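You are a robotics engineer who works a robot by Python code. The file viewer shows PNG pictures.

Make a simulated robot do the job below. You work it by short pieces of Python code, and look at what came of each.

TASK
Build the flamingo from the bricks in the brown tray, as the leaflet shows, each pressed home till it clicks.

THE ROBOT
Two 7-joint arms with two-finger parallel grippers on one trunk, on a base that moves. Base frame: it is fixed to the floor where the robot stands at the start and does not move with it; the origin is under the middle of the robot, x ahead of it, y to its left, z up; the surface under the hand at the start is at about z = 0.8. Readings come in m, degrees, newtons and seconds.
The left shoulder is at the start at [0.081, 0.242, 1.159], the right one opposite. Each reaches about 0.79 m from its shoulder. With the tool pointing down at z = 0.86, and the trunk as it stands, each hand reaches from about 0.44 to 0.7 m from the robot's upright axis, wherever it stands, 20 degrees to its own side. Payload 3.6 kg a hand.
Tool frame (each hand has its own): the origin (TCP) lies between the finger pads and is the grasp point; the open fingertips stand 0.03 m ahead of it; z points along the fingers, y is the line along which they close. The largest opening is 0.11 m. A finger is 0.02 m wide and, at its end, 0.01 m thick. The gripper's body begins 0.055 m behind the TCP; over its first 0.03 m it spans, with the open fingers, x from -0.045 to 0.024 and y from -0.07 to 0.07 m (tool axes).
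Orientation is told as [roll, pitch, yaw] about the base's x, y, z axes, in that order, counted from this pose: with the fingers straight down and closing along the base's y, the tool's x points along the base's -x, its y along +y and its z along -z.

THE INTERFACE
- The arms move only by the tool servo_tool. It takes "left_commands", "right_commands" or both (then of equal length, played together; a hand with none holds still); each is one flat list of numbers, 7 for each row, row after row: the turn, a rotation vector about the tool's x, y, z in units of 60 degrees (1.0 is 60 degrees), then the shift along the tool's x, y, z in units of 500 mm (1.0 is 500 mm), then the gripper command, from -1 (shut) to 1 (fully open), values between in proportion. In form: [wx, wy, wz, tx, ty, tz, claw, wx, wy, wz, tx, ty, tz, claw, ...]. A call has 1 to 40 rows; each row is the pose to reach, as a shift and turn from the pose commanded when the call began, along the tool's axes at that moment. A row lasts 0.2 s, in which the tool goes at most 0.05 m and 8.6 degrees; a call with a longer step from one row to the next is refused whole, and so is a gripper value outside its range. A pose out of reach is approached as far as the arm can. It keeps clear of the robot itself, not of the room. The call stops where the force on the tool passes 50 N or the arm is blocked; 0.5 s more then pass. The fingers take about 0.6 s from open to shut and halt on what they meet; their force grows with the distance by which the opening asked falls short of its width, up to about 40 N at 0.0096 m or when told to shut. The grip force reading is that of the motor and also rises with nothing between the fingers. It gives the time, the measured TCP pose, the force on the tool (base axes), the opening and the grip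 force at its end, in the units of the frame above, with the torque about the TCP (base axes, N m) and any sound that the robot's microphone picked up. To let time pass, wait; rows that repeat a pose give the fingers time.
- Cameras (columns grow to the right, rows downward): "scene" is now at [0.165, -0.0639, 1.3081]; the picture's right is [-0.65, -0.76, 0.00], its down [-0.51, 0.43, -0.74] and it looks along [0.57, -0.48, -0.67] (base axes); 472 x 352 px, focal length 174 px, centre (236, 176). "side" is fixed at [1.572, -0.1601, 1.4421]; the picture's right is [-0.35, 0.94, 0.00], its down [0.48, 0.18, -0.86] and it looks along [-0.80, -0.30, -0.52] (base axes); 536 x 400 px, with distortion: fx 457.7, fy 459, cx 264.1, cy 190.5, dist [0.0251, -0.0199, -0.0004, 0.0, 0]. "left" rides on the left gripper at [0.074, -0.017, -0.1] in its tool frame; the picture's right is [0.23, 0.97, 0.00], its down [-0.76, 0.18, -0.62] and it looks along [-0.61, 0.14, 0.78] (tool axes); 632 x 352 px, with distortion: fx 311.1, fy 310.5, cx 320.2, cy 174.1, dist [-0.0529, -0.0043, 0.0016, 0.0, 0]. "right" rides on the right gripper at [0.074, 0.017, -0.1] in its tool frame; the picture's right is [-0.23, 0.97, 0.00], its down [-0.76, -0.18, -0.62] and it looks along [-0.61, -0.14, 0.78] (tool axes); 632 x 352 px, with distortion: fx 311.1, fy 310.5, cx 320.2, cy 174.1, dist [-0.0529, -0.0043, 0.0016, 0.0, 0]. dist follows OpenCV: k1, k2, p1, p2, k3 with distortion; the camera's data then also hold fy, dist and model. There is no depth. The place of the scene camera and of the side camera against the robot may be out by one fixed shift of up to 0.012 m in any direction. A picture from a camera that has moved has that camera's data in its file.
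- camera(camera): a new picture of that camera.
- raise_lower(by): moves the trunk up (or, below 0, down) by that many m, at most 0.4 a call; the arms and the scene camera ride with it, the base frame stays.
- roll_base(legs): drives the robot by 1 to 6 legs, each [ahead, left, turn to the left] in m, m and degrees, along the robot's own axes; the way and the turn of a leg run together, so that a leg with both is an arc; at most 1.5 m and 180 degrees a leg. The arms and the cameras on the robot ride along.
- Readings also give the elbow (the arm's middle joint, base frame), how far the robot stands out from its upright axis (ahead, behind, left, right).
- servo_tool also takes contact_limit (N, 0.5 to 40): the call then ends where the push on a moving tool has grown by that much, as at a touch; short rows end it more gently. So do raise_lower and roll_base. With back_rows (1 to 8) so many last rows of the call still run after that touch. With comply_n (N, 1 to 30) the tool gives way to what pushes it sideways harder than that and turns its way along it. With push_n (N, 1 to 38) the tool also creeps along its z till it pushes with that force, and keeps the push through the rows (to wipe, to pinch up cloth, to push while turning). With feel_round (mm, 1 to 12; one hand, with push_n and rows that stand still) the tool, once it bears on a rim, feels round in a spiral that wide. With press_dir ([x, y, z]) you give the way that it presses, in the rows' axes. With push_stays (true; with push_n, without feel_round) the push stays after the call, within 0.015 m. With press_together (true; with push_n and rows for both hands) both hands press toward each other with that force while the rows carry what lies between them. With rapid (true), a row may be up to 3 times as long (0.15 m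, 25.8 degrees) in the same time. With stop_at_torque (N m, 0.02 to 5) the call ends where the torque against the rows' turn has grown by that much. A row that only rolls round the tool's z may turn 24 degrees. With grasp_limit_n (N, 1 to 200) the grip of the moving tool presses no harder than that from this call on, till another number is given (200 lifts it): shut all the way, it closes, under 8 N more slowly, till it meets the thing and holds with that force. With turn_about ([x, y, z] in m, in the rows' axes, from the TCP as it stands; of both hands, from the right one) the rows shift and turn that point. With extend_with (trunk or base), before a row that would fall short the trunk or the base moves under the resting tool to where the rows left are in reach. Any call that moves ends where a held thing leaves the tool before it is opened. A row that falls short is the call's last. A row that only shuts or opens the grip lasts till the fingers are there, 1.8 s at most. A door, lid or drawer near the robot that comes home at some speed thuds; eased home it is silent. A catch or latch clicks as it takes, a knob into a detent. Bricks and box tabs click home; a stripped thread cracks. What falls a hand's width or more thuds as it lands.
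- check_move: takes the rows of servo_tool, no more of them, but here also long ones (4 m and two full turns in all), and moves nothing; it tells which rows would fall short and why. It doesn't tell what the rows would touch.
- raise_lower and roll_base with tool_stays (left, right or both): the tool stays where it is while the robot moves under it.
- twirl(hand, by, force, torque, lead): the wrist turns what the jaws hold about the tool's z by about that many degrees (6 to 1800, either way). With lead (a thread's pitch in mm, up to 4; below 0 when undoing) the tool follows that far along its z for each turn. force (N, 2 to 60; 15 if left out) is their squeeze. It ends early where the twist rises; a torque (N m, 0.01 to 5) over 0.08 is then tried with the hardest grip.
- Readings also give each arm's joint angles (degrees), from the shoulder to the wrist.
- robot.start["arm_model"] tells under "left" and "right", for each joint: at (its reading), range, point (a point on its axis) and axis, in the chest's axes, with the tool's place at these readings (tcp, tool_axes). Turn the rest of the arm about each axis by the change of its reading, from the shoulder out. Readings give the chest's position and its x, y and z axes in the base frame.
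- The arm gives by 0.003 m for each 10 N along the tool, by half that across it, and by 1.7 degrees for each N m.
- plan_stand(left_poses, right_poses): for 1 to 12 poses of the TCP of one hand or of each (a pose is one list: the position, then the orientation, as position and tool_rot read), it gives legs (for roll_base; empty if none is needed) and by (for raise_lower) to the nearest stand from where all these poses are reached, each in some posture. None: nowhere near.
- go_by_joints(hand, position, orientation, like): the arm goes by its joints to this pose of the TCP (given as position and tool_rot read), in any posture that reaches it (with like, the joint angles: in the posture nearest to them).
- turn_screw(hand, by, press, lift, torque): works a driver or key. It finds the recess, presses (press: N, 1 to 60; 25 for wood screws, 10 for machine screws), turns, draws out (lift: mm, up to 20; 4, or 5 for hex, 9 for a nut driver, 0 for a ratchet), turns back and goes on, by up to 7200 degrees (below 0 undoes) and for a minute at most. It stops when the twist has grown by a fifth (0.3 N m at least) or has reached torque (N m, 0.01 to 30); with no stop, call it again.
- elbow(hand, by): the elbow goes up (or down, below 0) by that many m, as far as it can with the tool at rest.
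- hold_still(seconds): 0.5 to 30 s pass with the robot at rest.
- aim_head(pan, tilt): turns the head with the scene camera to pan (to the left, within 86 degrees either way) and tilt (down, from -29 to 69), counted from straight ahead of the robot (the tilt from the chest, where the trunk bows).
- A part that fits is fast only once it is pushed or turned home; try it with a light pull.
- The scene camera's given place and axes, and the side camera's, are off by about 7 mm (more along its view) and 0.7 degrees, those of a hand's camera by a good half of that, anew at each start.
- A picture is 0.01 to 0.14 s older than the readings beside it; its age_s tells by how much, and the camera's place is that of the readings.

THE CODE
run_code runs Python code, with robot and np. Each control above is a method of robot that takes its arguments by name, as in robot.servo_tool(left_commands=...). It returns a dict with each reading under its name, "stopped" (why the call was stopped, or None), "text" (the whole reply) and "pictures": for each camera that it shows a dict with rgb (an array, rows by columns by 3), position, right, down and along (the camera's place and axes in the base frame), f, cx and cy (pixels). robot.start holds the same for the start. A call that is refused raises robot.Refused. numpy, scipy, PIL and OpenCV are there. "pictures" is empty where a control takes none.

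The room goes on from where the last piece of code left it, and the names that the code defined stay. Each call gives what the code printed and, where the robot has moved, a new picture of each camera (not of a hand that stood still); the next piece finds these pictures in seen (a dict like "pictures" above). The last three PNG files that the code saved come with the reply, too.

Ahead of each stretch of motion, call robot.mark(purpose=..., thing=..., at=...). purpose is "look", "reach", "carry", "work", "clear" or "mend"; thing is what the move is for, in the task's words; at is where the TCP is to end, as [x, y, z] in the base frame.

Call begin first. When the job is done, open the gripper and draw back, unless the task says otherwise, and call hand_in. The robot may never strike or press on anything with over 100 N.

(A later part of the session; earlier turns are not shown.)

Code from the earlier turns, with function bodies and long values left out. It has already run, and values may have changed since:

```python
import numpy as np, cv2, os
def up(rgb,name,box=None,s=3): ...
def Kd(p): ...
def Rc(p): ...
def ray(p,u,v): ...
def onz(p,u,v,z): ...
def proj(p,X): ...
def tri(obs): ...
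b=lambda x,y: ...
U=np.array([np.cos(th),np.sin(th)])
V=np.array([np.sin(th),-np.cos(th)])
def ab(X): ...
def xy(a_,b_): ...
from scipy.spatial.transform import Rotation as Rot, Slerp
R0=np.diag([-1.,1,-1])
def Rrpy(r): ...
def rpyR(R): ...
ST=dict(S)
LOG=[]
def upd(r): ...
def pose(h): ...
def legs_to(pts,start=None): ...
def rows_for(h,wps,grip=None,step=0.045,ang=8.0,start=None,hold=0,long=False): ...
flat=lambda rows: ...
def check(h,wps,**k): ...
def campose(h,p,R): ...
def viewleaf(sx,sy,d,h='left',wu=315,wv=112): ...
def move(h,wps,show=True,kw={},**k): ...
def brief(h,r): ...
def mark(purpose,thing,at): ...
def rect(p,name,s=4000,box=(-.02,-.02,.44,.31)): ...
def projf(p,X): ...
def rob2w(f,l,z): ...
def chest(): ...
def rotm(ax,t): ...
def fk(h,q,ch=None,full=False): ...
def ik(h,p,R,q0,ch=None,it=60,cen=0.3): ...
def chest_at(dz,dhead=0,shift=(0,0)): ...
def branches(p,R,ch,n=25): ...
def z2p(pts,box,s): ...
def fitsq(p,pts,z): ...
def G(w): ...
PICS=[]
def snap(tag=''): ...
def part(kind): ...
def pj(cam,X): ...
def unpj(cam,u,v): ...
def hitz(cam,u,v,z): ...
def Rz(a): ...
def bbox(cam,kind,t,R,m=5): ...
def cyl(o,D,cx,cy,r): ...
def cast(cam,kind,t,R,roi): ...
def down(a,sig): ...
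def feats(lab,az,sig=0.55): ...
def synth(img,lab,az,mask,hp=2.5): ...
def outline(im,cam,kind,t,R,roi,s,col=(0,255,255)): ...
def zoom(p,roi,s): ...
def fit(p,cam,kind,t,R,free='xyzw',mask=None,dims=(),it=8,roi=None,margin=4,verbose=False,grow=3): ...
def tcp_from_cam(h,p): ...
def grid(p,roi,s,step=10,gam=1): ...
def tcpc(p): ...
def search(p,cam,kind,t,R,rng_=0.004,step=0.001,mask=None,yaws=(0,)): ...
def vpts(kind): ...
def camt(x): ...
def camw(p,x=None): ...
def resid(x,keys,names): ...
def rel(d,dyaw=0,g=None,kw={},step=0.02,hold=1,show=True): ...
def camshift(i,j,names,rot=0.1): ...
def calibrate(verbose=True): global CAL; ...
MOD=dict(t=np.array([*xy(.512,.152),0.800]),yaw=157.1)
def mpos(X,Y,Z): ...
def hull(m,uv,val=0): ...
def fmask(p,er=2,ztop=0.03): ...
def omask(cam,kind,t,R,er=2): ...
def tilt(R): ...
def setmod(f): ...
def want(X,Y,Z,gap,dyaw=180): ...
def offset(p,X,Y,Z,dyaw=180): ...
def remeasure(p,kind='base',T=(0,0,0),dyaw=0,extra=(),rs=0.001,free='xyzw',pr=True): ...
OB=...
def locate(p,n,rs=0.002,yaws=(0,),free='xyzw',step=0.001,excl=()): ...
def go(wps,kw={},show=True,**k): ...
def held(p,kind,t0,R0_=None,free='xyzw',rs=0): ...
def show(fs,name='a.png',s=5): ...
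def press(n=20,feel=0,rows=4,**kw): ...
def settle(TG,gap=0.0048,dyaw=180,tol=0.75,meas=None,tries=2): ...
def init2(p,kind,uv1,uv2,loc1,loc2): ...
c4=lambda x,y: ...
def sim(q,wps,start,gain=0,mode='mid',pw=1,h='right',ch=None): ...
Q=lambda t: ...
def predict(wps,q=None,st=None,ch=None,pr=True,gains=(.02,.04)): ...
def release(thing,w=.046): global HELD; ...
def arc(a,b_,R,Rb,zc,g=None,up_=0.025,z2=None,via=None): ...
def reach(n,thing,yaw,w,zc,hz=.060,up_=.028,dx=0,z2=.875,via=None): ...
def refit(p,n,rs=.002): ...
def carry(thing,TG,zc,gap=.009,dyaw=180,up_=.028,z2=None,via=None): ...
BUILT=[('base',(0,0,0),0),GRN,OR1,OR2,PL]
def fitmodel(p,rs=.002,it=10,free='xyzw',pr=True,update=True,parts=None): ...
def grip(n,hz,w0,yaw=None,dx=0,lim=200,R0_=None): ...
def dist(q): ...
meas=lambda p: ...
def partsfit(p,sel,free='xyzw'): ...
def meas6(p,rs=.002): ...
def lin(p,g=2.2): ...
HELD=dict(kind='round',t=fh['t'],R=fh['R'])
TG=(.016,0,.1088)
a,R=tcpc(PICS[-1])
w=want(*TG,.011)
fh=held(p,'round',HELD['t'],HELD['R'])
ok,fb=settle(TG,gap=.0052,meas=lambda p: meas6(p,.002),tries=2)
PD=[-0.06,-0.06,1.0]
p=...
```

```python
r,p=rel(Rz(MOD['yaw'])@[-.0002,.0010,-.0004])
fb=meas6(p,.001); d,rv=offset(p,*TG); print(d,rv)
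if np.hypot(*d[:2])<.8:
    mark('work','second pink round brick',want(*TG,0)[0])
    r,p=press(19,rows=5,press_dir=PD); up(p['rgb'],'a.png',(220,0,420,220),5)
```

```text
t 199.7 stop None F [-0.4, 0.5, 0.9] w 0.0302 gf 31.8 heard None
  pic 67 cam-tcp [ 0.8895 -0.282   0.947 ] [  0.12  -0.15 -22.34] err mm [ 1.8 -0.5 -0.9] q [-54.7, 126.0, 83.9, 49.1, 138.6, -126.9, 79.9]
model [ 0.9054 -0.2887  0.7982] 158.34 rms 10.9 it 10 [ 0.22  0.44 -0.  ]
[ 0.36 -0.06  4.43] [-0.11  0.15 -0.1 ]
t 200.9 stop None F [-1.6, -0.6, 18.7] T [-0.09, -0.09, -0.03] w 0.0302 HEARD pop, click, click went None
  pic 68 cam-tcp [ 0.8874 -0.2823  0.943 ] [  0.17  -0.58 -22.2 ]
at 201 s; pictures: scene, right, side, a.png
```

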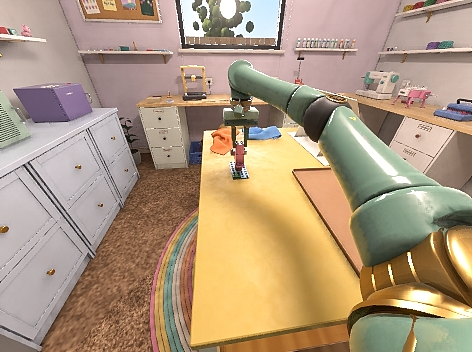

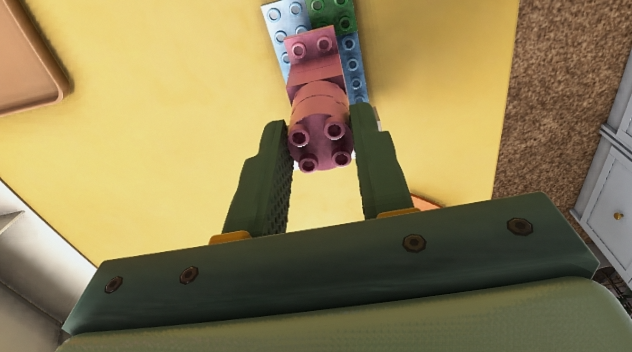

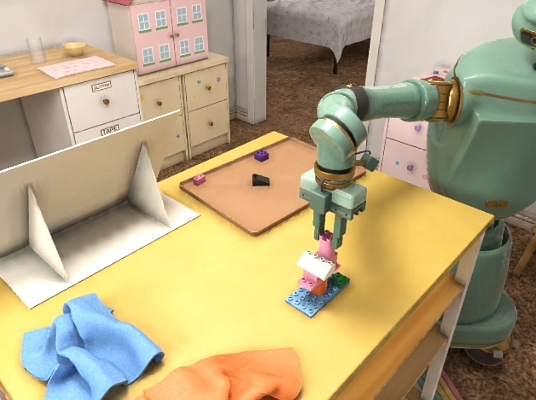

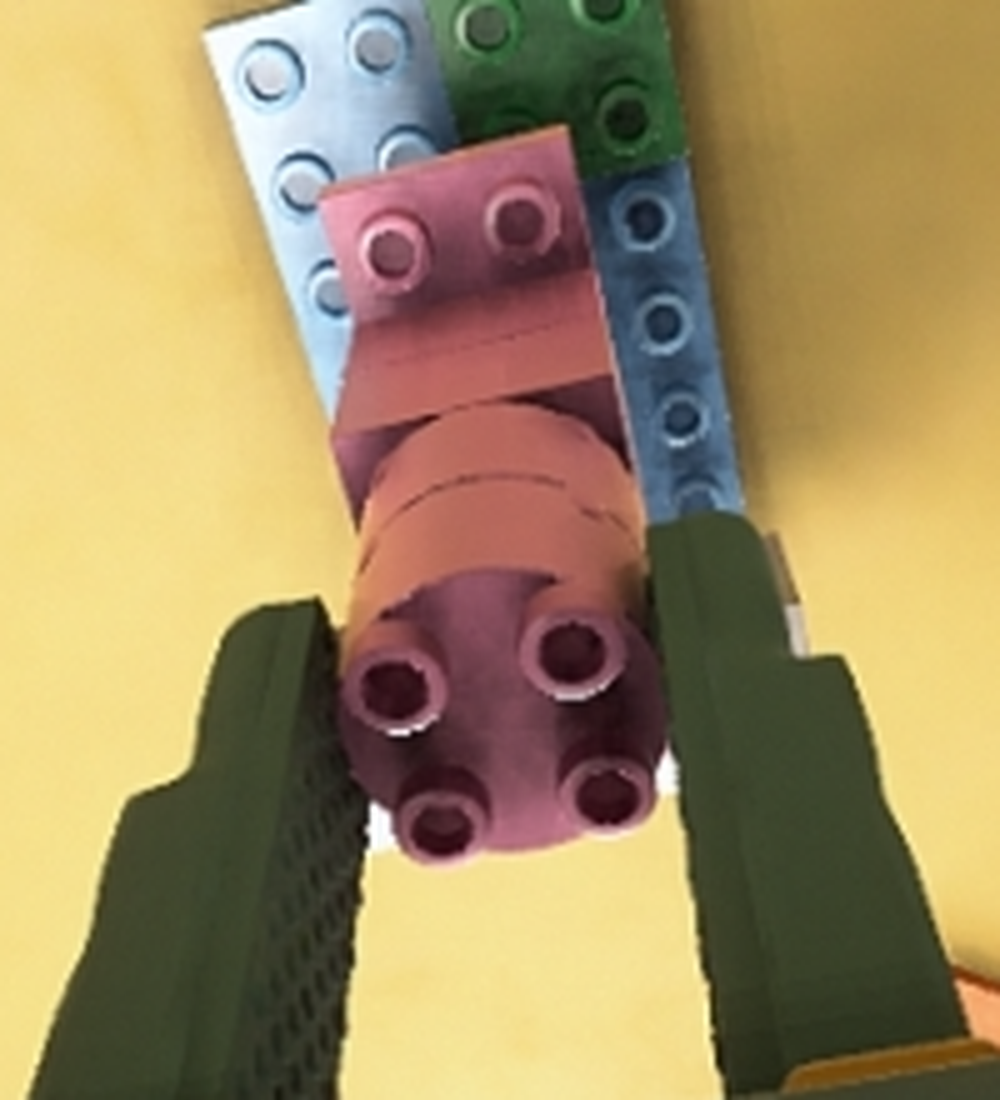

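```python
fb=meas6(p,.001); print(offset(p,*TG)); fh=held(p,'round',HELD['t'],HELD['R'],free='xyzabw')
_=partsfit(p,[0,1,4,7,8],'xyw')
print(LOG[-1]['text'])
up(robot.camera(camera='side')['pictures']['side']['rgb'],'b.png',(275,215,365,325),10)
```

```text
model [ 0.9043 -0.2896  0.7978] 158.41 rms 12.0 it 6 [ 0.32  0.87 -0.  ]
(array([ 0.4 , -0.01,  0.96]), array([-0.17,  0.58, -0.02]))
held [ 0.89  0.1  35.33] [-0.38  1.68 -0.45] rms 12.5
base [-1.37  0.48  0.  ] [0.   0.   0.05] 14.9
green [ 0.03  0.86 -0.  ] [ 0.    0.   -0.08] 11.1
pl26 [-0.98  0.44 -0.  ] [ 0.    0.   -0.41] 12.1
b22 [-0.11 -0.02  0.  ] [ 0.    0.   -0.21] 7.9
round [-0.29  0.11  0.  ] [ 0.    0.   19.77] 12.2
t: 200.9
left_position: [0.4518, 0.3364, 0.9123]
left_tool_rot: [-0.1, 0.8, 18.1]
left_ft_force: [0.5, -0.2, -0.6]
left_mean force: [0.1, -0.18, -0.1]
left_wrist_torque: [0.0, 0.03, 0.05]
left_grip_width: 0.11
left_grip_force: 0.0
left_joint angles: [119.5, 52.4, -80.4, 137.4, -113.1, 121.4, -134.3]
left_elbow: [0.3444, 0.5794, 1.0561]
right_position: [0.8853, -0.2812, 0.9442]
right_tool_rot: [0.4, -0.5, -22.3]
right_ft_force: [-1.6, -0.6, 18.7]
right_mean force: [-0.3, -0.33, 12.25]
right_wrist_torque: [-0.09, -0.09, -0.03]
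right_grip_width: 0.0302
right_grip_force: 31.3
right_joint angles: [-55.2, 125.5, 83.6, 49.9, 137.6, -125.2, 79.0]
right_elbow: [0.6194, -0.3299, 1.0662]
right joints allow a turn about the tool's z of: [100.0, -260.0]
trunk travel left (down, up): [-0.133, 0.63]
robot x, y, heading: [0.1514, 0.0278, 17.5]
stands out: [0.664, 0.315, 0.555, 0.572]
chest position: [0.2528, 0.0736, 1.023]
chest axes: [[0.9039, 0.2791, -0.3242], [-0.3004, 0.9537, -0.0166], [0.3046, 0.1124, 0.9458]]
head pan, tilt: [-48.0, 34.9]
heard: pop, click, click
at 201 s; pictures: b.png
```

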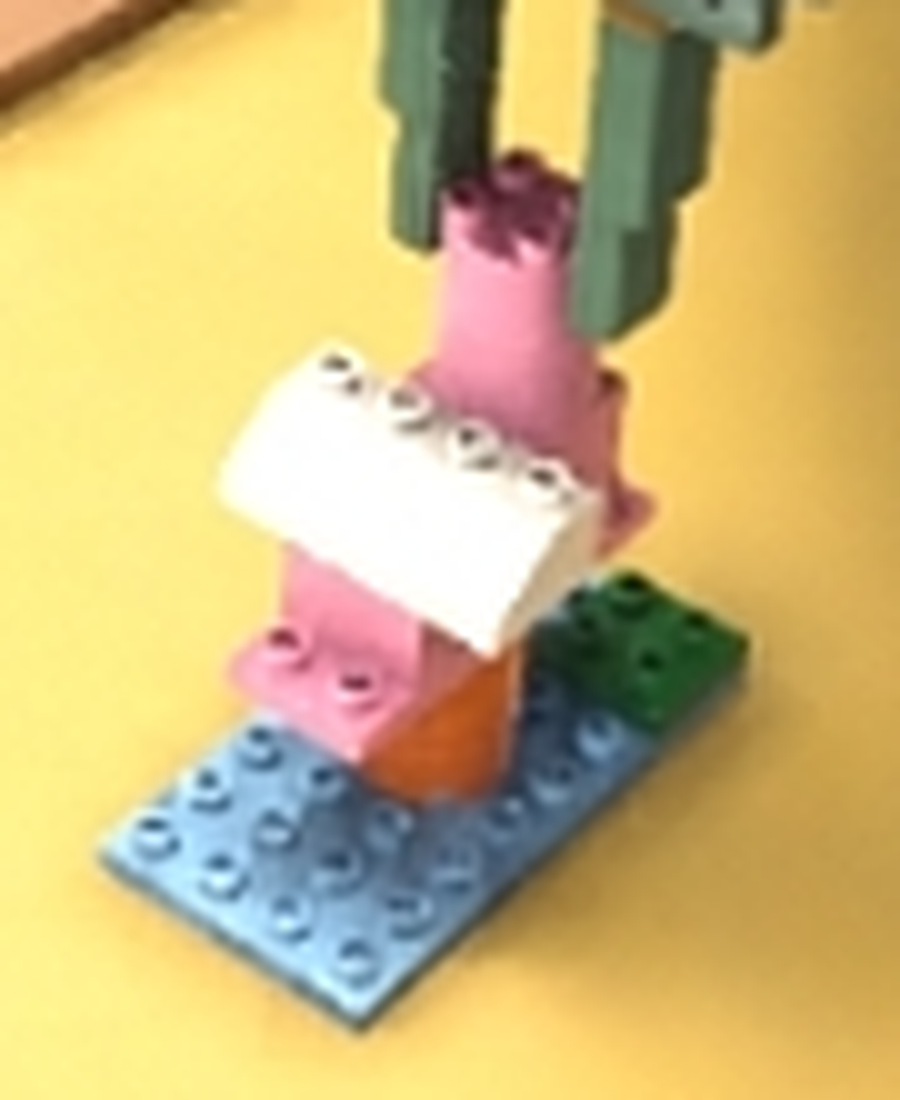

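```python
a,R=tcpc(PICS[-1])
r,p=go([(a+[0,0,.003],R,None,.004)],hold=2); print(r.get('right_mean force'))
MOD['t'][2]+=.003
fb=meas6(p,.002); print(offset(p,*TG)); _=partsfit(p,[0,1,4,7],'xyzw')
up(p['rgb'],'a.png',(220,0,420,220),5)
up(robot.camera(camera='side')['pictures']['side']['rgb'],'b.png',(275,215,365,325),10)
```

```text
t 202.1 stop None F [-0.1, 0.2, -1.2] w 0.0302 gf 31.4 heard None
  pic 69 cam-tcp [ 0.888  -0.2849  0.945 ] [ -0.04  -0.04 -22.38] err mm [ 0.6 -2.6 -1. ] q [-54.4, 125.7, 83.0, 49.3, 138.7, -126.3, 79.4]
[0.24, 0.04, -1.08]
model [ 0.9035 -0.2919  0.8005] 158.24 rms 11.6 it 3 [ 0.39  0.5  -0.  ]
(array([0.03, 0.06, 0.16]), array([ 0.04,  0.04, -0.04]))
base [-0.78  0.53 -0.32] [0.   0.   0.23] 14.4
green [-0.7   0.53  0.48] [0.   0.   0.21] 8.9
pl26 [-0.61  0.29  0.04] [ 0.    0.   -0.05] 11.9
b22 [0.14 0.02 0.48] [ 0.    0.   -0.23] 7.4
at 202 s; pictures: scene, side, a.png, b.png
```

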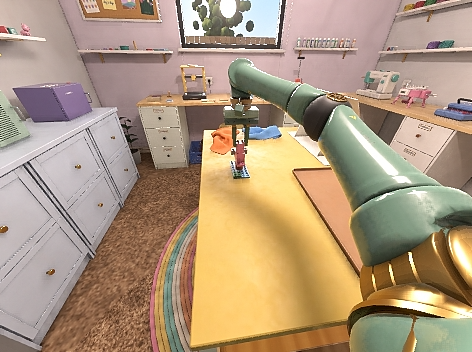

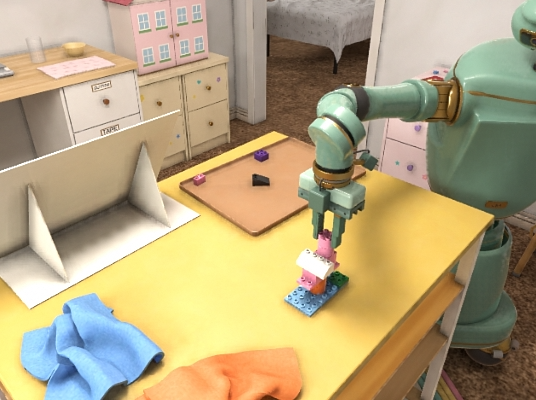

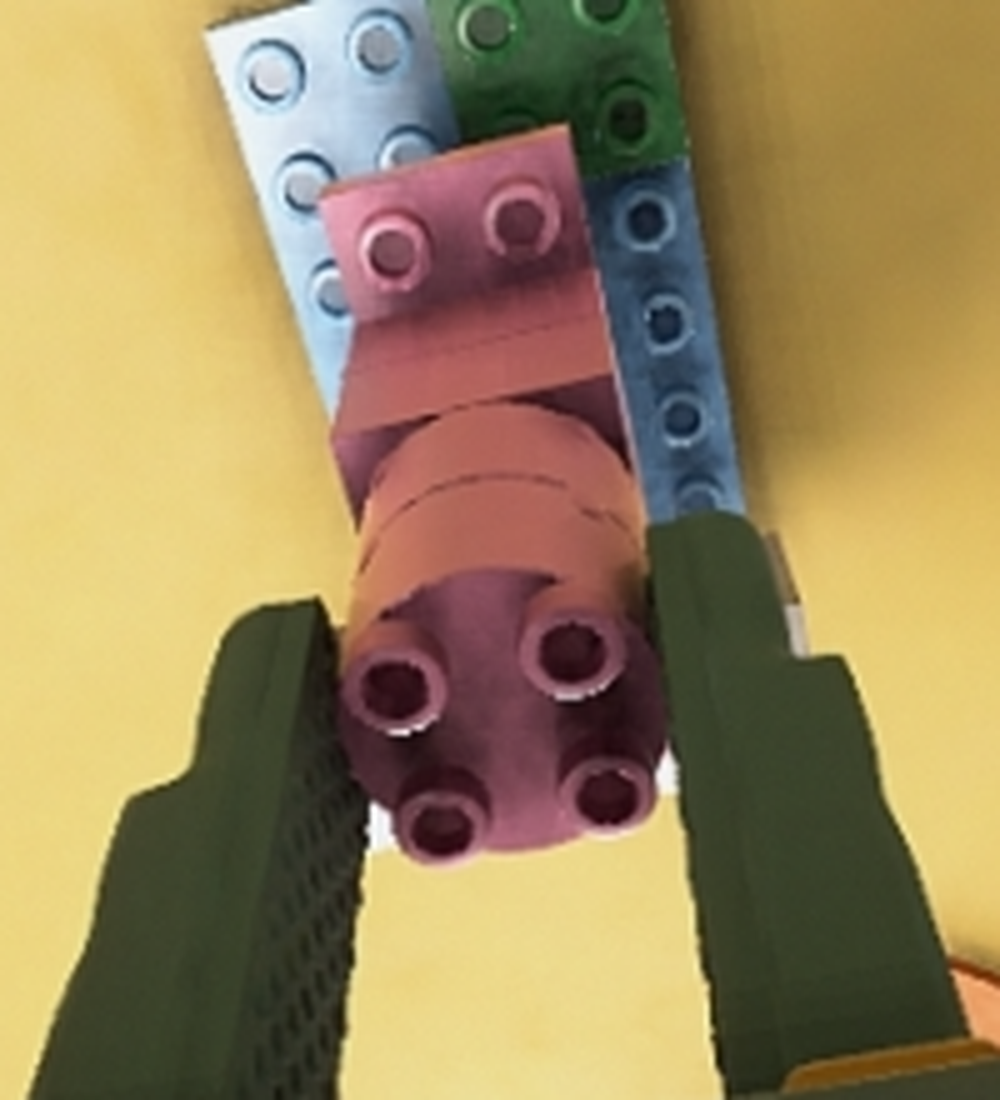

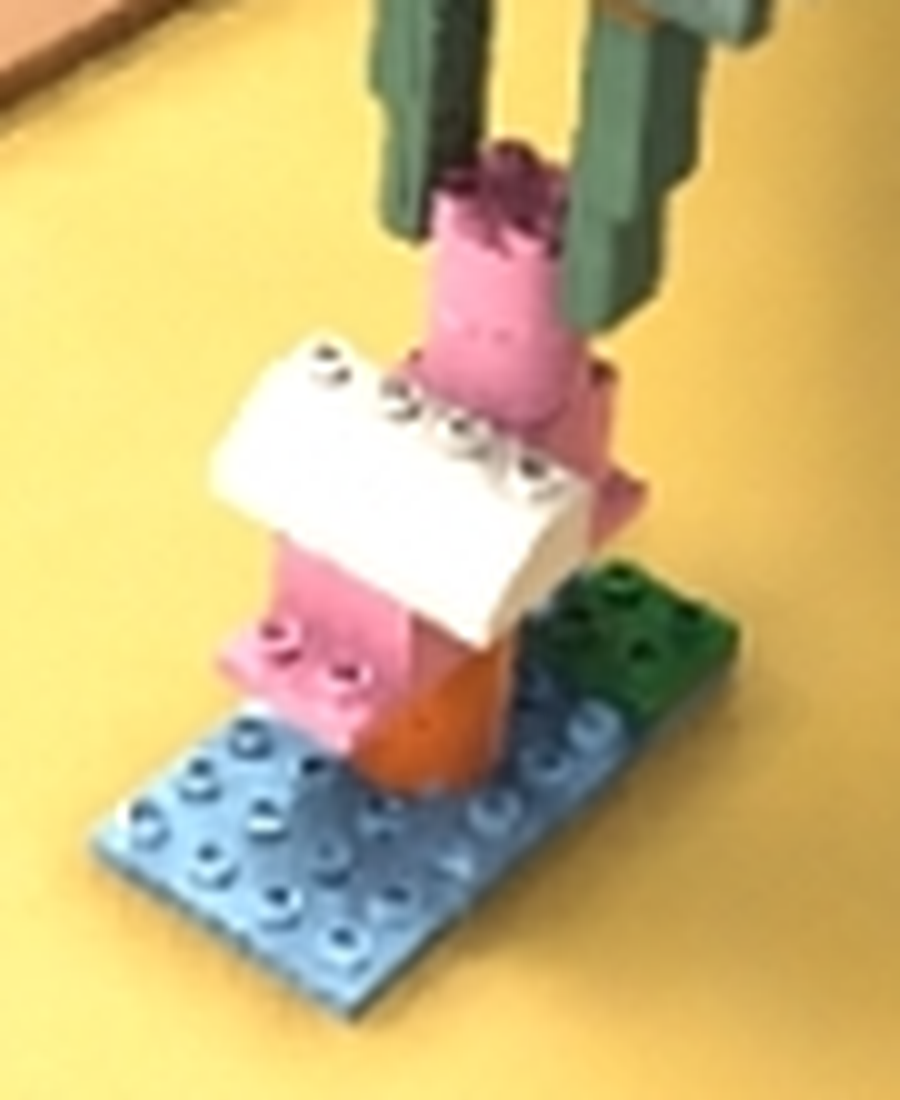

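```python
a,R=tcpc(PICS[-1]); sh=np.array([*(-0.017*U+0.012*V),0]); Rl=Rz(rpyR(R)[2])@R0
mark('carry','flamingo',a+sh-[0,0,.003])
r,p=go([(a+sh*.5+[0,0,.001],R,None,.007),(a+sh+[0,0,.0005],R,None,.007),(a+sh-[0,0,.0036],R,None,.002)],hold=2); print(r.get('right_mean force'))
MOD['t']=MOD['t']+sh; MOD['t'][2]=.7985
```

```text
t 204.0 stop None F [-1.0, 0.4, 1.9] w 0.0302 gf 31.8 heard None
  pic 70 cam-tcp [ 0.8689 -0.2872  0.9438] [  0.08  -0.19 -22.31] err mm [1.2 2.3 2.5] q [-52.5, 120.3, 81.2, 59.1, 139.5, -125.6, 83.3]
[-0.25, 0.46, 0.44]
at 204 s; pictures: scene, right, side
```

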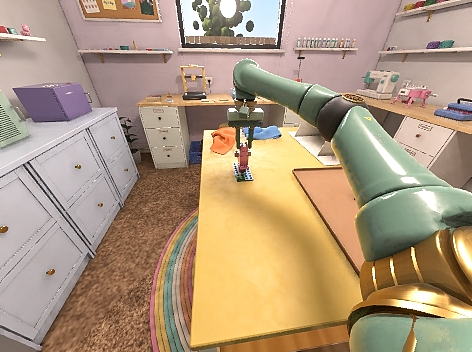

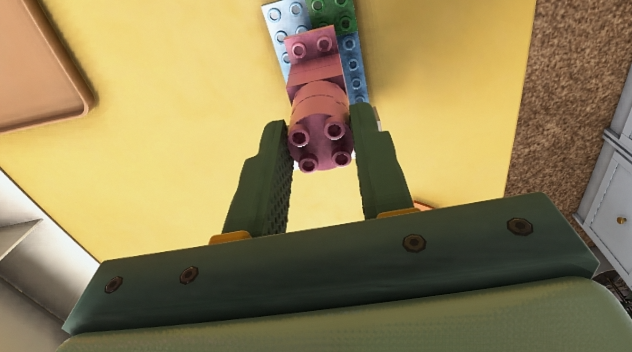

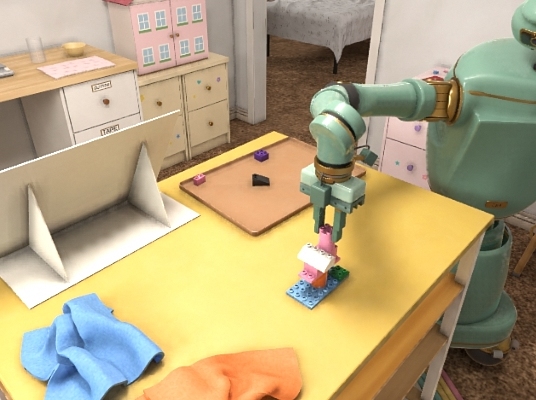

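```python
a,R=tcpc(PICS[-1]); mark('clear','flamingo',a+[0,0,.03])
r,p=go([(a,R,G(.046)),(a,R,G(.046))],hold=0); HELD=None
RD2=('round',(.016,0,.1088),0); BUILT.append(RD2); TG=(.008,0,.128)
fb=meas6(p,.003); print(ab(MOD['t']))
q=PICS[1]; c=camw(q)
for u,v in z2p([(93,580),(465,557)],(0,0),2.5): X=hitz(c,u,v,.802); print('stand base',X,ab(X))
r1=unpj(c,*z2p([(28,870)],(0,0),2.5)[0]); X0=hitz(c,*z2p([(93,580)],(0,0),2.5)[0],.802)
for z in(.85,.88,.9,.92): X=hitz(c,*z2p([(28,870)],(0,0),2.5)[0],z); print(z,ab(X))
q=PICS[19]; c=camw(q)
for u,v in((150,225),(122,204),(180,247)): print('rim',ab(hitz(c,u,v,.813)))
```

```text
t 205.6 stop None F [-1.2, 0.7, 0.0] w 0.0463 gf 0.1 heard None
  pic 71 cam-tcp [ 0.87  -0.287  0.942] [ -0.06  -0.39 -22.29] err mm [ 1.1  0.3 -1.8] q [-52.7, 120.4, 81.2, 59.0, 139.1, -125.2, 83.1]
model [ 0.8848 -0.2943  0.7988] 158.3 rms 12.3 it 9 [ 0.22  0.51 -0.  ]
[0.498 0.164]
stand base [ 0.6799 -0.8028  0.802 ] [0.503 0.712]
stand base [ 0.7399 -0.6459  0.802 ] [0.499 0.544]
0.85 [0.681 0.854]
0.88 [0.606 0.767]
0.9 [0.556 0.708]
0.92 [0.506 0.65 ]
rim [0.392 0.663]
rim [0.367 0.657]
rim [0.421 0.669]
at 206 s; pictures: scene, right, side
```

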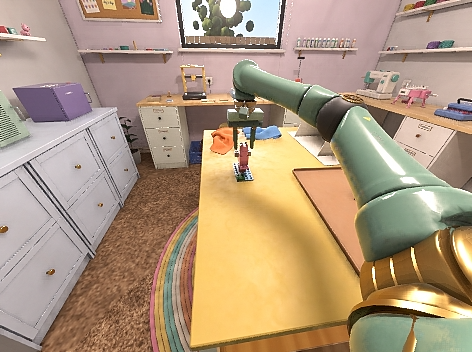

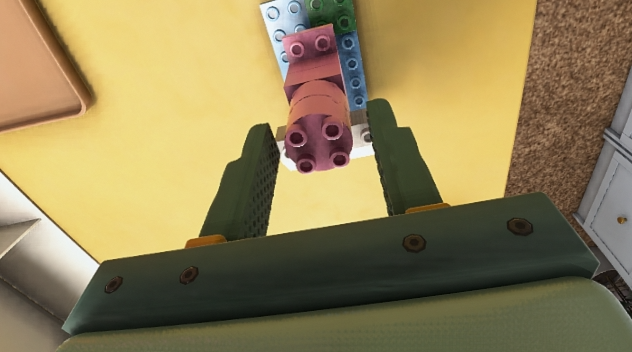

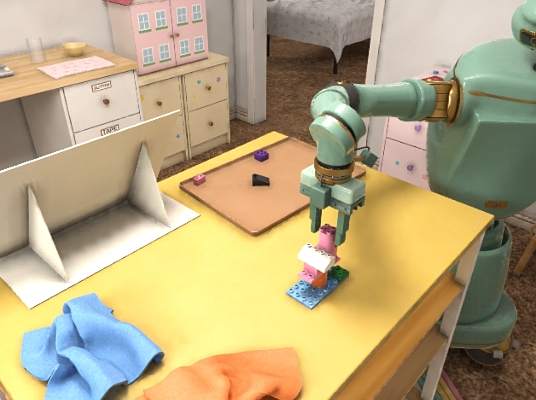

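```python
o=OB['b12']; o['t']=np.array([.6141,-.6995,.803]); a,R=tcpc(PICS[-1])
mark('reach','pink 1x2 brick',o['t']+[0,0,.036])
wps=[(a+[0,0,.028],R,None,.015),(np.array([*xy(.465,.225),.972]),Rrpy([0,0,-32]),None,.03),(np.array([*xy(.385,.46),.895]),Rrpy([0,0,-85]),None,.04)]
print(check('right',wps)); predict(wps)
r,p=go(wps,hold=0)
x,y,hd=ST['robot x, y, heading']; d=.045*V
r=upd(robot.roll_base(legs=legs_to([(x+d[0],y+d[1],hd)]))); print(r['stopped'],r['robot x, y, heading'],ab(r['robot x, y, heading']),r['chest axes'],r['right_position'])
p=snap()
wps=[(np.array([*xy(.392,.59),.878]),Rrpy([0,0,-105]),None,.03),(o['t']+[0,0,.061],Rrpy([0,0,o['yaw']]),G(.046),.02)]
print(check('right',wps+[(o['t']+[0,0,.035],Rrpy([0,0,o['yaw']]))])); predict(wps)
```

```text
every row is in reach
  elbow low 0.979 [0.118 0.494] end 0.979 [0.118 0.494] q [ -26.   75.   72.   80.  136. -149.  137.] margin [16. 24. 68. 53. 19. 15. 35.] err 0.0
  elbow low 0.973 [0.12  0.492] end 0.973 [0.12  0.492] q [ -21.   74.   69.   80.  137. -152.  139.] margin [16. 24. 69. 53. 19. 12. 33.] err 0.0
t 208.5 stop None F [-0.2, -0.6, 0.1] w 0.0463 gf 0.1 heard None
  pic 72 cam-tcp [ 0.6644 -0.523   0.8965] [ -0.27   0.37 -84.87] err mm [-2.3  1.7  1.5] q [-41.2, 75.2, 82.1, 80.6, 135.5, -141.9, 132.7]
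None [0.1379, -0.0182, 17.5] [-0.296  0.192] [[0.9028, 0.279, -0.3273], [-0.3006, 0.9536, -0.0162], [0.3076, 0.113, 0.9448]] [0.6473, -0.5638, 0.8971]
every row is in reach
  elbow low 0.993 [0.112 0.545] end 1.009 [0.142 0.524] q [ -32.   82.   73.   40.  115. -126.  111.] margin [26. 65. 66. 38. 32. 24. 40.] err 0.0
  elbow low 0.993 [0.112 0.545] end 1.008 [0.142 0.524] q [ -29.   82.   71.   40.  114. -127.  111.] margin [26. 65. 66. 38. 32. 24. 40.] err 0.0
at 209 s; pictures: scene, right, left, side
```

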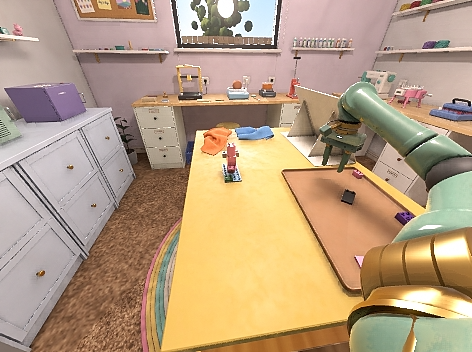

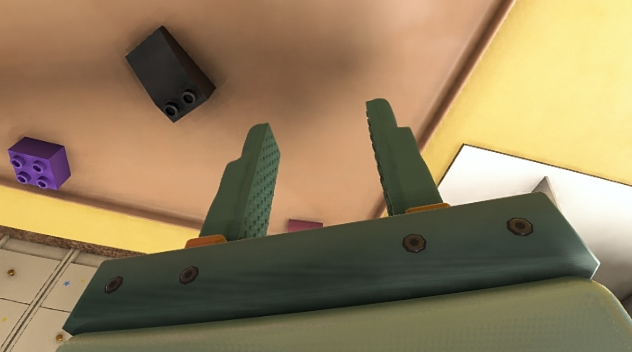

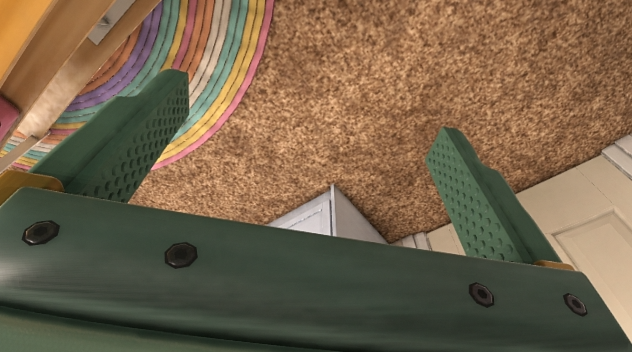

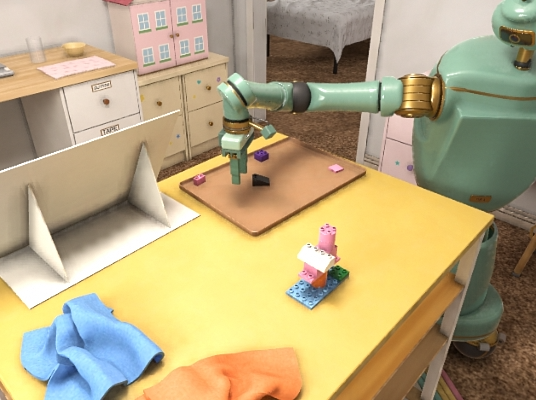

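```python
t_old=OB['black']['t'].copy(); f=locate(p,'black',rs=.004,step=.00133); dr=OB['black']['t']-t_old; print('drift',dr)
wps=[(w_[0]+dr*[1,1,0],)+tuple(w_[1:]) for w_ in wps]; OB['b12']['t']=OB['b12']['t']+dr*[1,1,0]
r,p=go(wps,hold=1,kw=dict())
f=locate(p,'b12',rs=.003); show([f],s=5)
```

```text
black [ 0.5527 -0.5424  0.803 ] 113.85 rms 3.4 | free z [ 0.5528 -0.5423  0.8032] 113.88 in tool [ 29.5 -91.8  93.8]
drift [-0.0008  0.0003  0.    ]
t 211.3 stop None F [-0.2, -0.1, 0.2] w 0.0463 gf 0.0 heard None
  pic 74 cam-tcp [ 0.6116 -0.7002  0.8638] [   0.14   -0.17 -107.8 ] err mm [-1.7 -1.1 -0.2] q [-34.9, 81.2, 76.2, 42.4, 115.1, -126.1, 112.3]
b12 [ 0.612  -0.7007  0.803 ] -107.31 rms 5.9 | free z [ 0.6123 -0.7003  0.8039] -107.42 in tool [ 0.3  0.5 59.9]
at 211 s; pictures: scene, right, side, a.png
```

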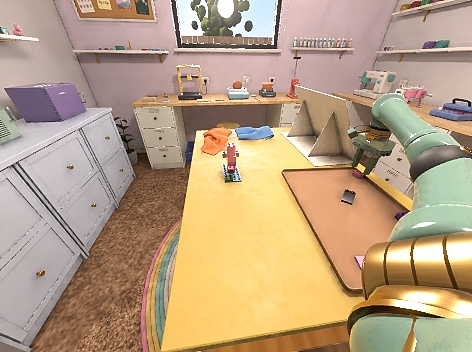

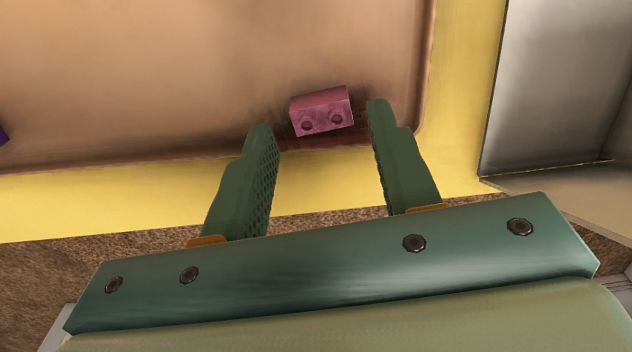

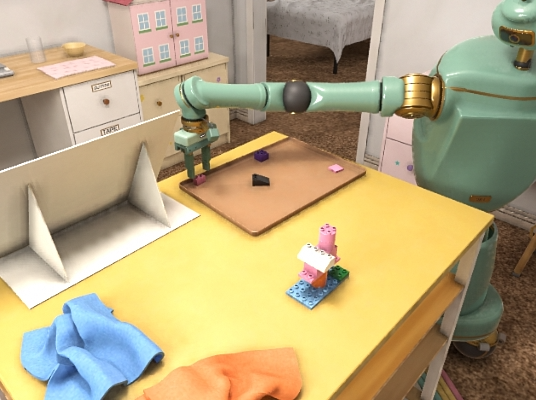

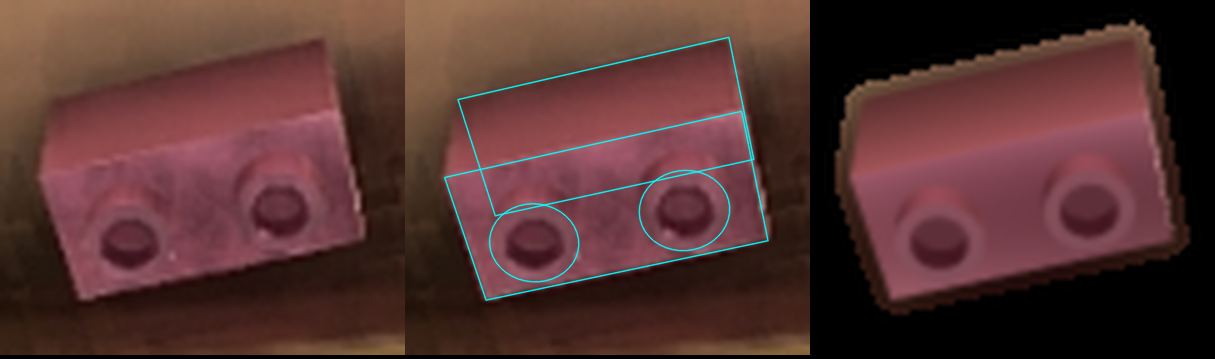

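```python
fh=grip('b12',.0368,.040,lim=35); assert 0.028<ST['right_grip_width']<0.033
HELD=dict(kind='b12',t=fh['t'],R=fh['R']); MOD['t'][2]=.7992
a,R=tcpc(PICS[-1]); w=want(*TG,.011)
wps=[(a+[0,0,.026],R,None,.015),(np.array([*xy(.388,.575),.88]),Rrpy([0,0,-103]),None,.03),(np.array([*xy(.39,.43),.915]),Rrpy([0,0,-74]),None,.04),(np.array([*xy(.472,.215),w[0][2]+.011]),Rrpy([0,0,-28]),None,.04),(w[0],w[1],None,.02)]
c=check('right',wps); print(c); predict(wps); assert 'every' in c
mark('carry','pink 1x2 brick',want(*TG,0)[0])
r,p=go(wps,hold=1); assert np.linalg.norm(tcpc(p)[0]-w[0])<.008
fh=held(p,'b12',HELD['t'],HELD['R'])
HELD['t']=(HELD['t']+fh['t'])/2; HELD['R']=Rot.from_matrix([HELD['R'],fh['R']]).mean().as_matrix()
fb=meas6(p,.003); print(offset(p,*TG)); show([fh,fb],s=4)
```

```text
t 213.9 stop None F [0.5, -0.7, 0.9] w 0.0303 gf 31.3 heard None
  pic 75 cam-tcp [ 0.6126 -0.7012  0.8404] [  -0.05   -0.05 -107.36] err mm [ 0.6 -0.5  0.6] q [-34.4, 80.7, 69.6, 42.1, 115.6, -119.7, 108.6]
held [ 0.18 -0.05 35.76] [ 0.    0.   -0.18] rms 4.4
every row is in reach
  elbow low 0.985 [0.113 0.543] end 1.109 [0.245 0.307] q [ -46.  132.   69.   46.  147. -124.   79.] margin [20. 15. 69. 38. 17. 21. 36.] err 0.0
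  elbow low 0.982 [0.114 0.542] end 1.118 [0.243 0.306] q [ -43.  133.   61.   46.  151. -120.   76.] margin [23. 14. 70. 38. 13. 20. 35.] err 0.0
t 218.3 stop None F [-0.5, 0.6, -0.2] w 0.0306 gf 31.0 heard None
  pic 76 cam-tcp [ 0.8758 -0.2896  0.9758] [  0.34  -0.42 -21.99] err mm [-0.8  0.9  1.9] q [-52.0, 130.6, 83.9, 47.2, 142.0, -130.9, 84.8]
held [-0.54 -0.3  36.97] [ 0.    0.   -0.18] rms 10.4
model [ 0.8835 -0.2933  0.7981] 158.27 rms 12.2 it 6 [ 0.15  0.45 -0.  ]
(array([-0.94, -0.25, 13.5 ]), array([-0.33,  0.42, -0.07]))
at 218 s; pictures: scene, right, side, a.png
```

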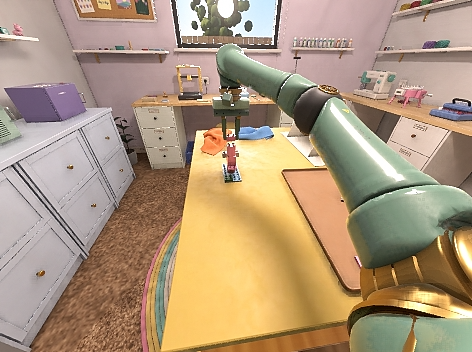

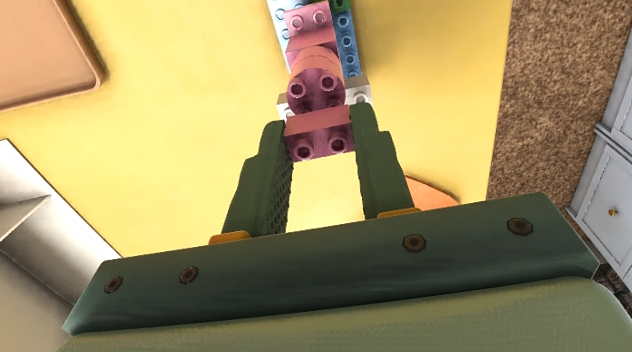

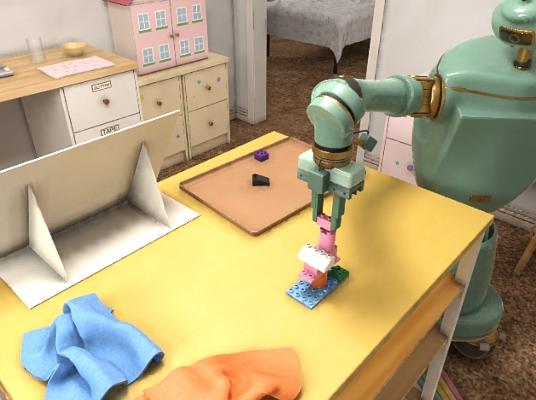

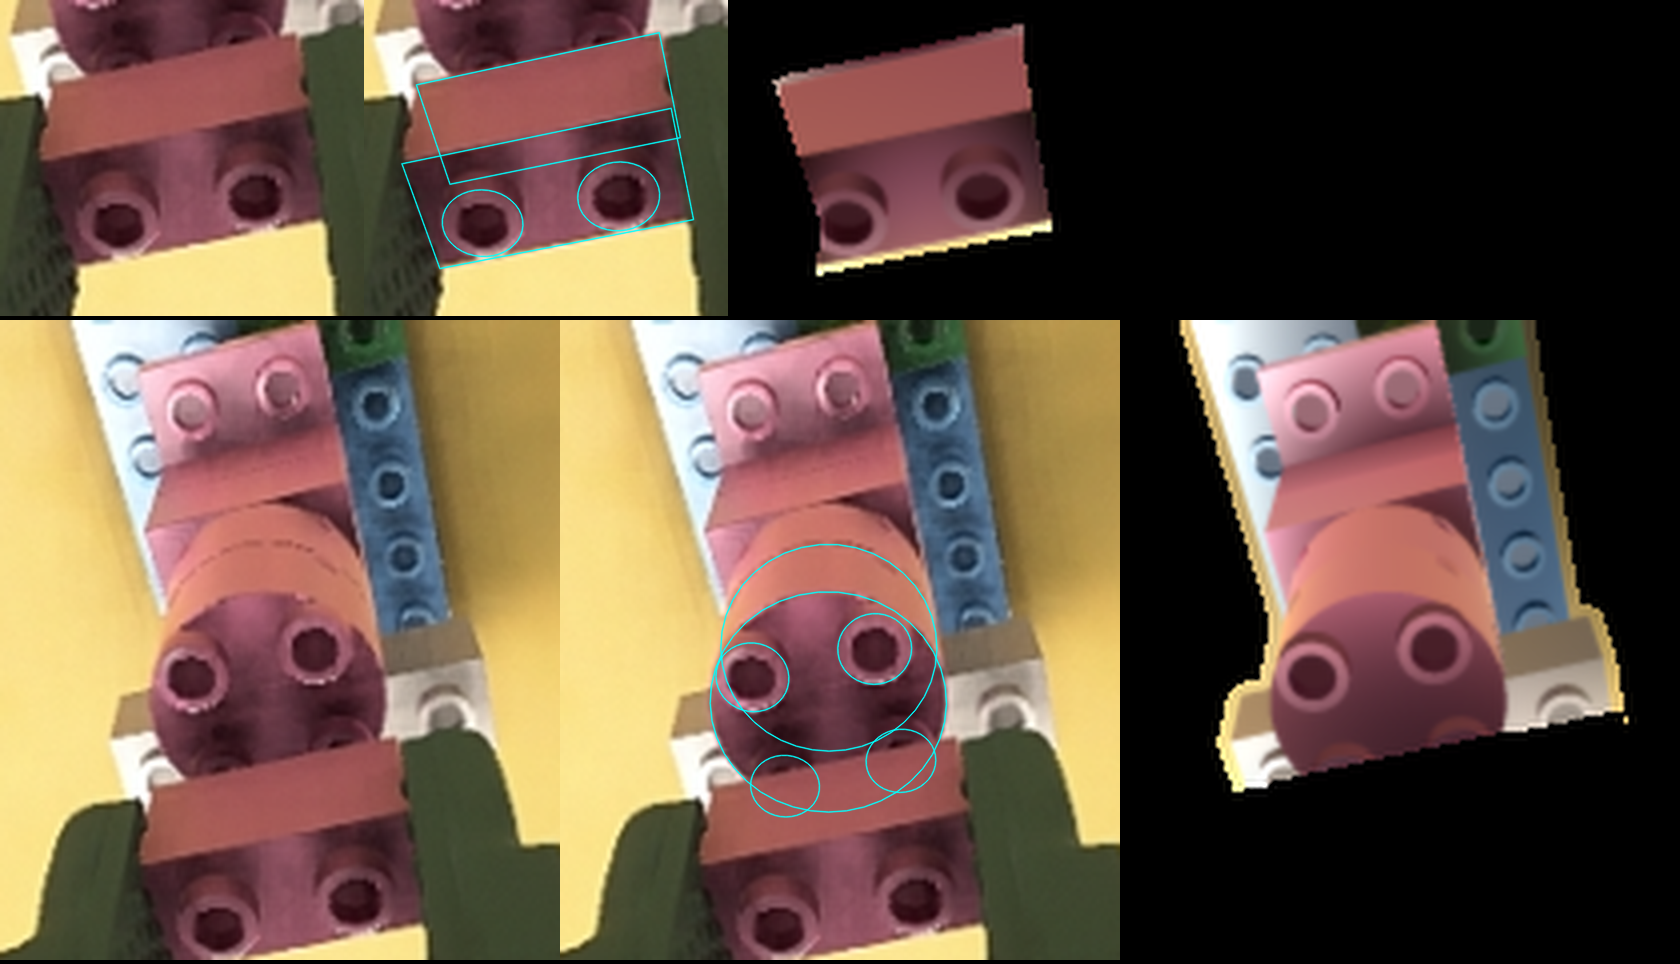

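```python
HELD['t']=np.array([.00005,-.0001,.036])
ok,fb=settle(TG,gap=.0052,meas=lambda p: meas6(p,.002),tries=2); print(ok)
if ok:
    mark('work','pink 1x2 brick',want(*TG,0)[0])
    r,p=press(11,rows=6,press_dir=[-.03,-.05,1]); up(p['rgb'],'a.png',(220,0,420,220),5)
```

```text
t 219.3 stop None F [-0.6, -0.7, 0.5] w 0.0306 gf 31.0 heard None
  pic 77 cam-tcp [ 0.875  -0.2905  0.967 ] [ -0.09   0.09 -21.65] err mm [-0.4 -0.9 -0.2] q [-52.8, 130.3, 83.5, 47.8, 141.9, -130.2, 84.3]
model [ 0.884  -0.2942  0.7985] 158.3 rms 11.5 it 7 [ 0.08  0.61 -0.  ]
offset [0.45 0.18 4.63] [ 0.09 -0.09  0.23]
True
t 220.6 stop None F [-0.3, -0.8, 12.1] T [0.0, 0.06, 0.01] w 0.0306 HEARD click went None
  pic 78 cam-tcp [ 0.8742 -0.2911  0.9632] [  0.13   0.03 -21.66]
at 221 s; pictures: scene, right, side, a.png
```

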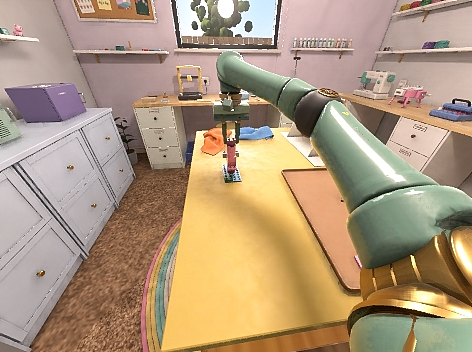

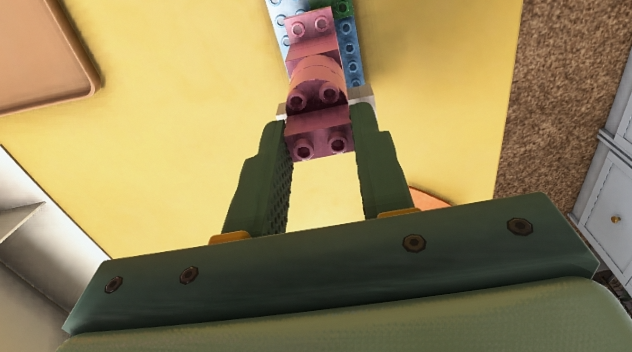

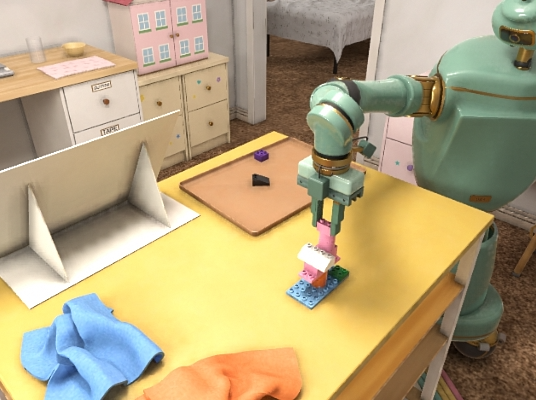

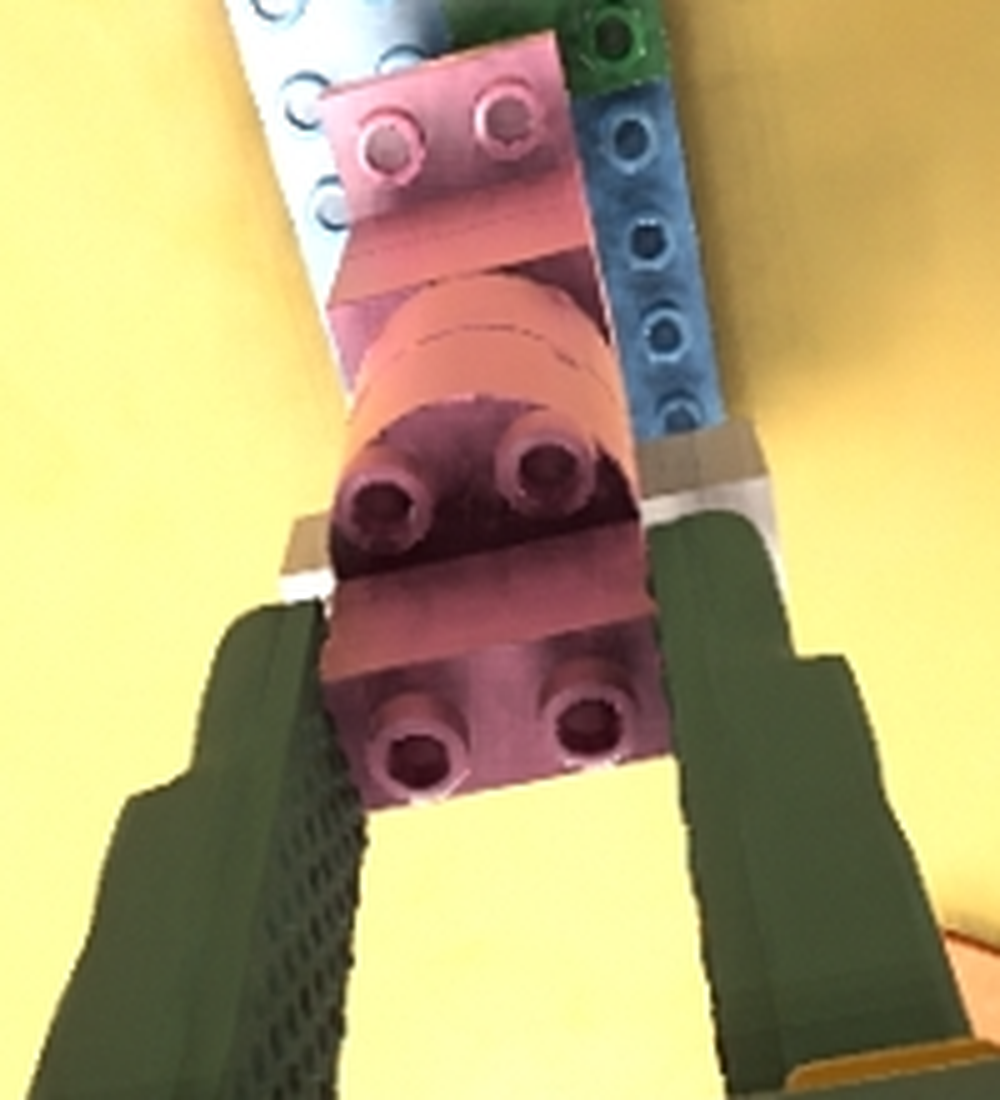

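```python
r,p=release('pink 1x2 brick')
B12=('b12',(.008,0,.128),0); BUILT.append(B12); TG=(.024,0,.128)
fb=meas6(p,.001)
o=OB['black']; a,R=tcpc(p); hv=o['t']+[0,0,.060]+Rz(o['yaw'])@[-.0125,0,0]
wps=arc(a,hv,R,Rrpy([0,0,o['yaw']-180]),.995,G(.046),up_=.028,z2=.888); predict(wps)
r,p=reach('black','black slope',o['yaw']-180,.046,.995,hz=.060,z2=.888,up_=.028,dx=-.0125)
f=locate(p,'black',rs=.003,step=.001); show([f],s=4)
```

```text
t 222.3 stop None F [-0.6, -0.5, -0.3] w 0.0465 gf 0.1 heard None
  pic 79 cam-tcp [ 0.8757 -0.291   0.9618] [  0.09   0.34 -21.68] err mm [ 1.4  0.1 -0.4] q [-53.1, 129.8, 83.1, 48.4, 141.6, -129.0, 83.8]
model [ 0.8835 -0.2938  0.7985] 158.42 rms 11.8 it 1 [-0.04  0.31  0.  ]
  elbow low 0.94 [0.032 0.572] end 0.94 [0.032 0.572] q [ -37.   57.   83.  100.  140. -152.  123.] margin [15. 14. 64. 41. 14.  7. 39.] err 0.0
  elbow low 0.95 [0.029 0.575] end 0.95 [0.029 0.575] q [ -42.   57.   85.  100.  137. -146.  119.] margin [15. 14. 62. 41. 12.  5. 38.] err 0.0
every row is in reach
t 226.5 stop None F [-0.5, -0.1, 0.4] w 0.0465 gf 0.0 heard None
  pic 80 cam-tcp [ 0.5581 -0.5528  0.8641] [ -0.28  -0.11 -65.75] err mm [0.4 1.  1.1] q [-41.6, 57.2, 83.9, 100.9, 136.9, -146.2, 118.9]
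elbow 0.9433 [0.044 0.581]
black [ 0.5536 -0.5425  0.803 ] 113.72 rms 4.8 | free z [ 0.5536 -0.5426  0.8028] 113.75 in tool [11.3  0.4 61.3]
at 227 s; pictures: scene, right, side, a.png
```

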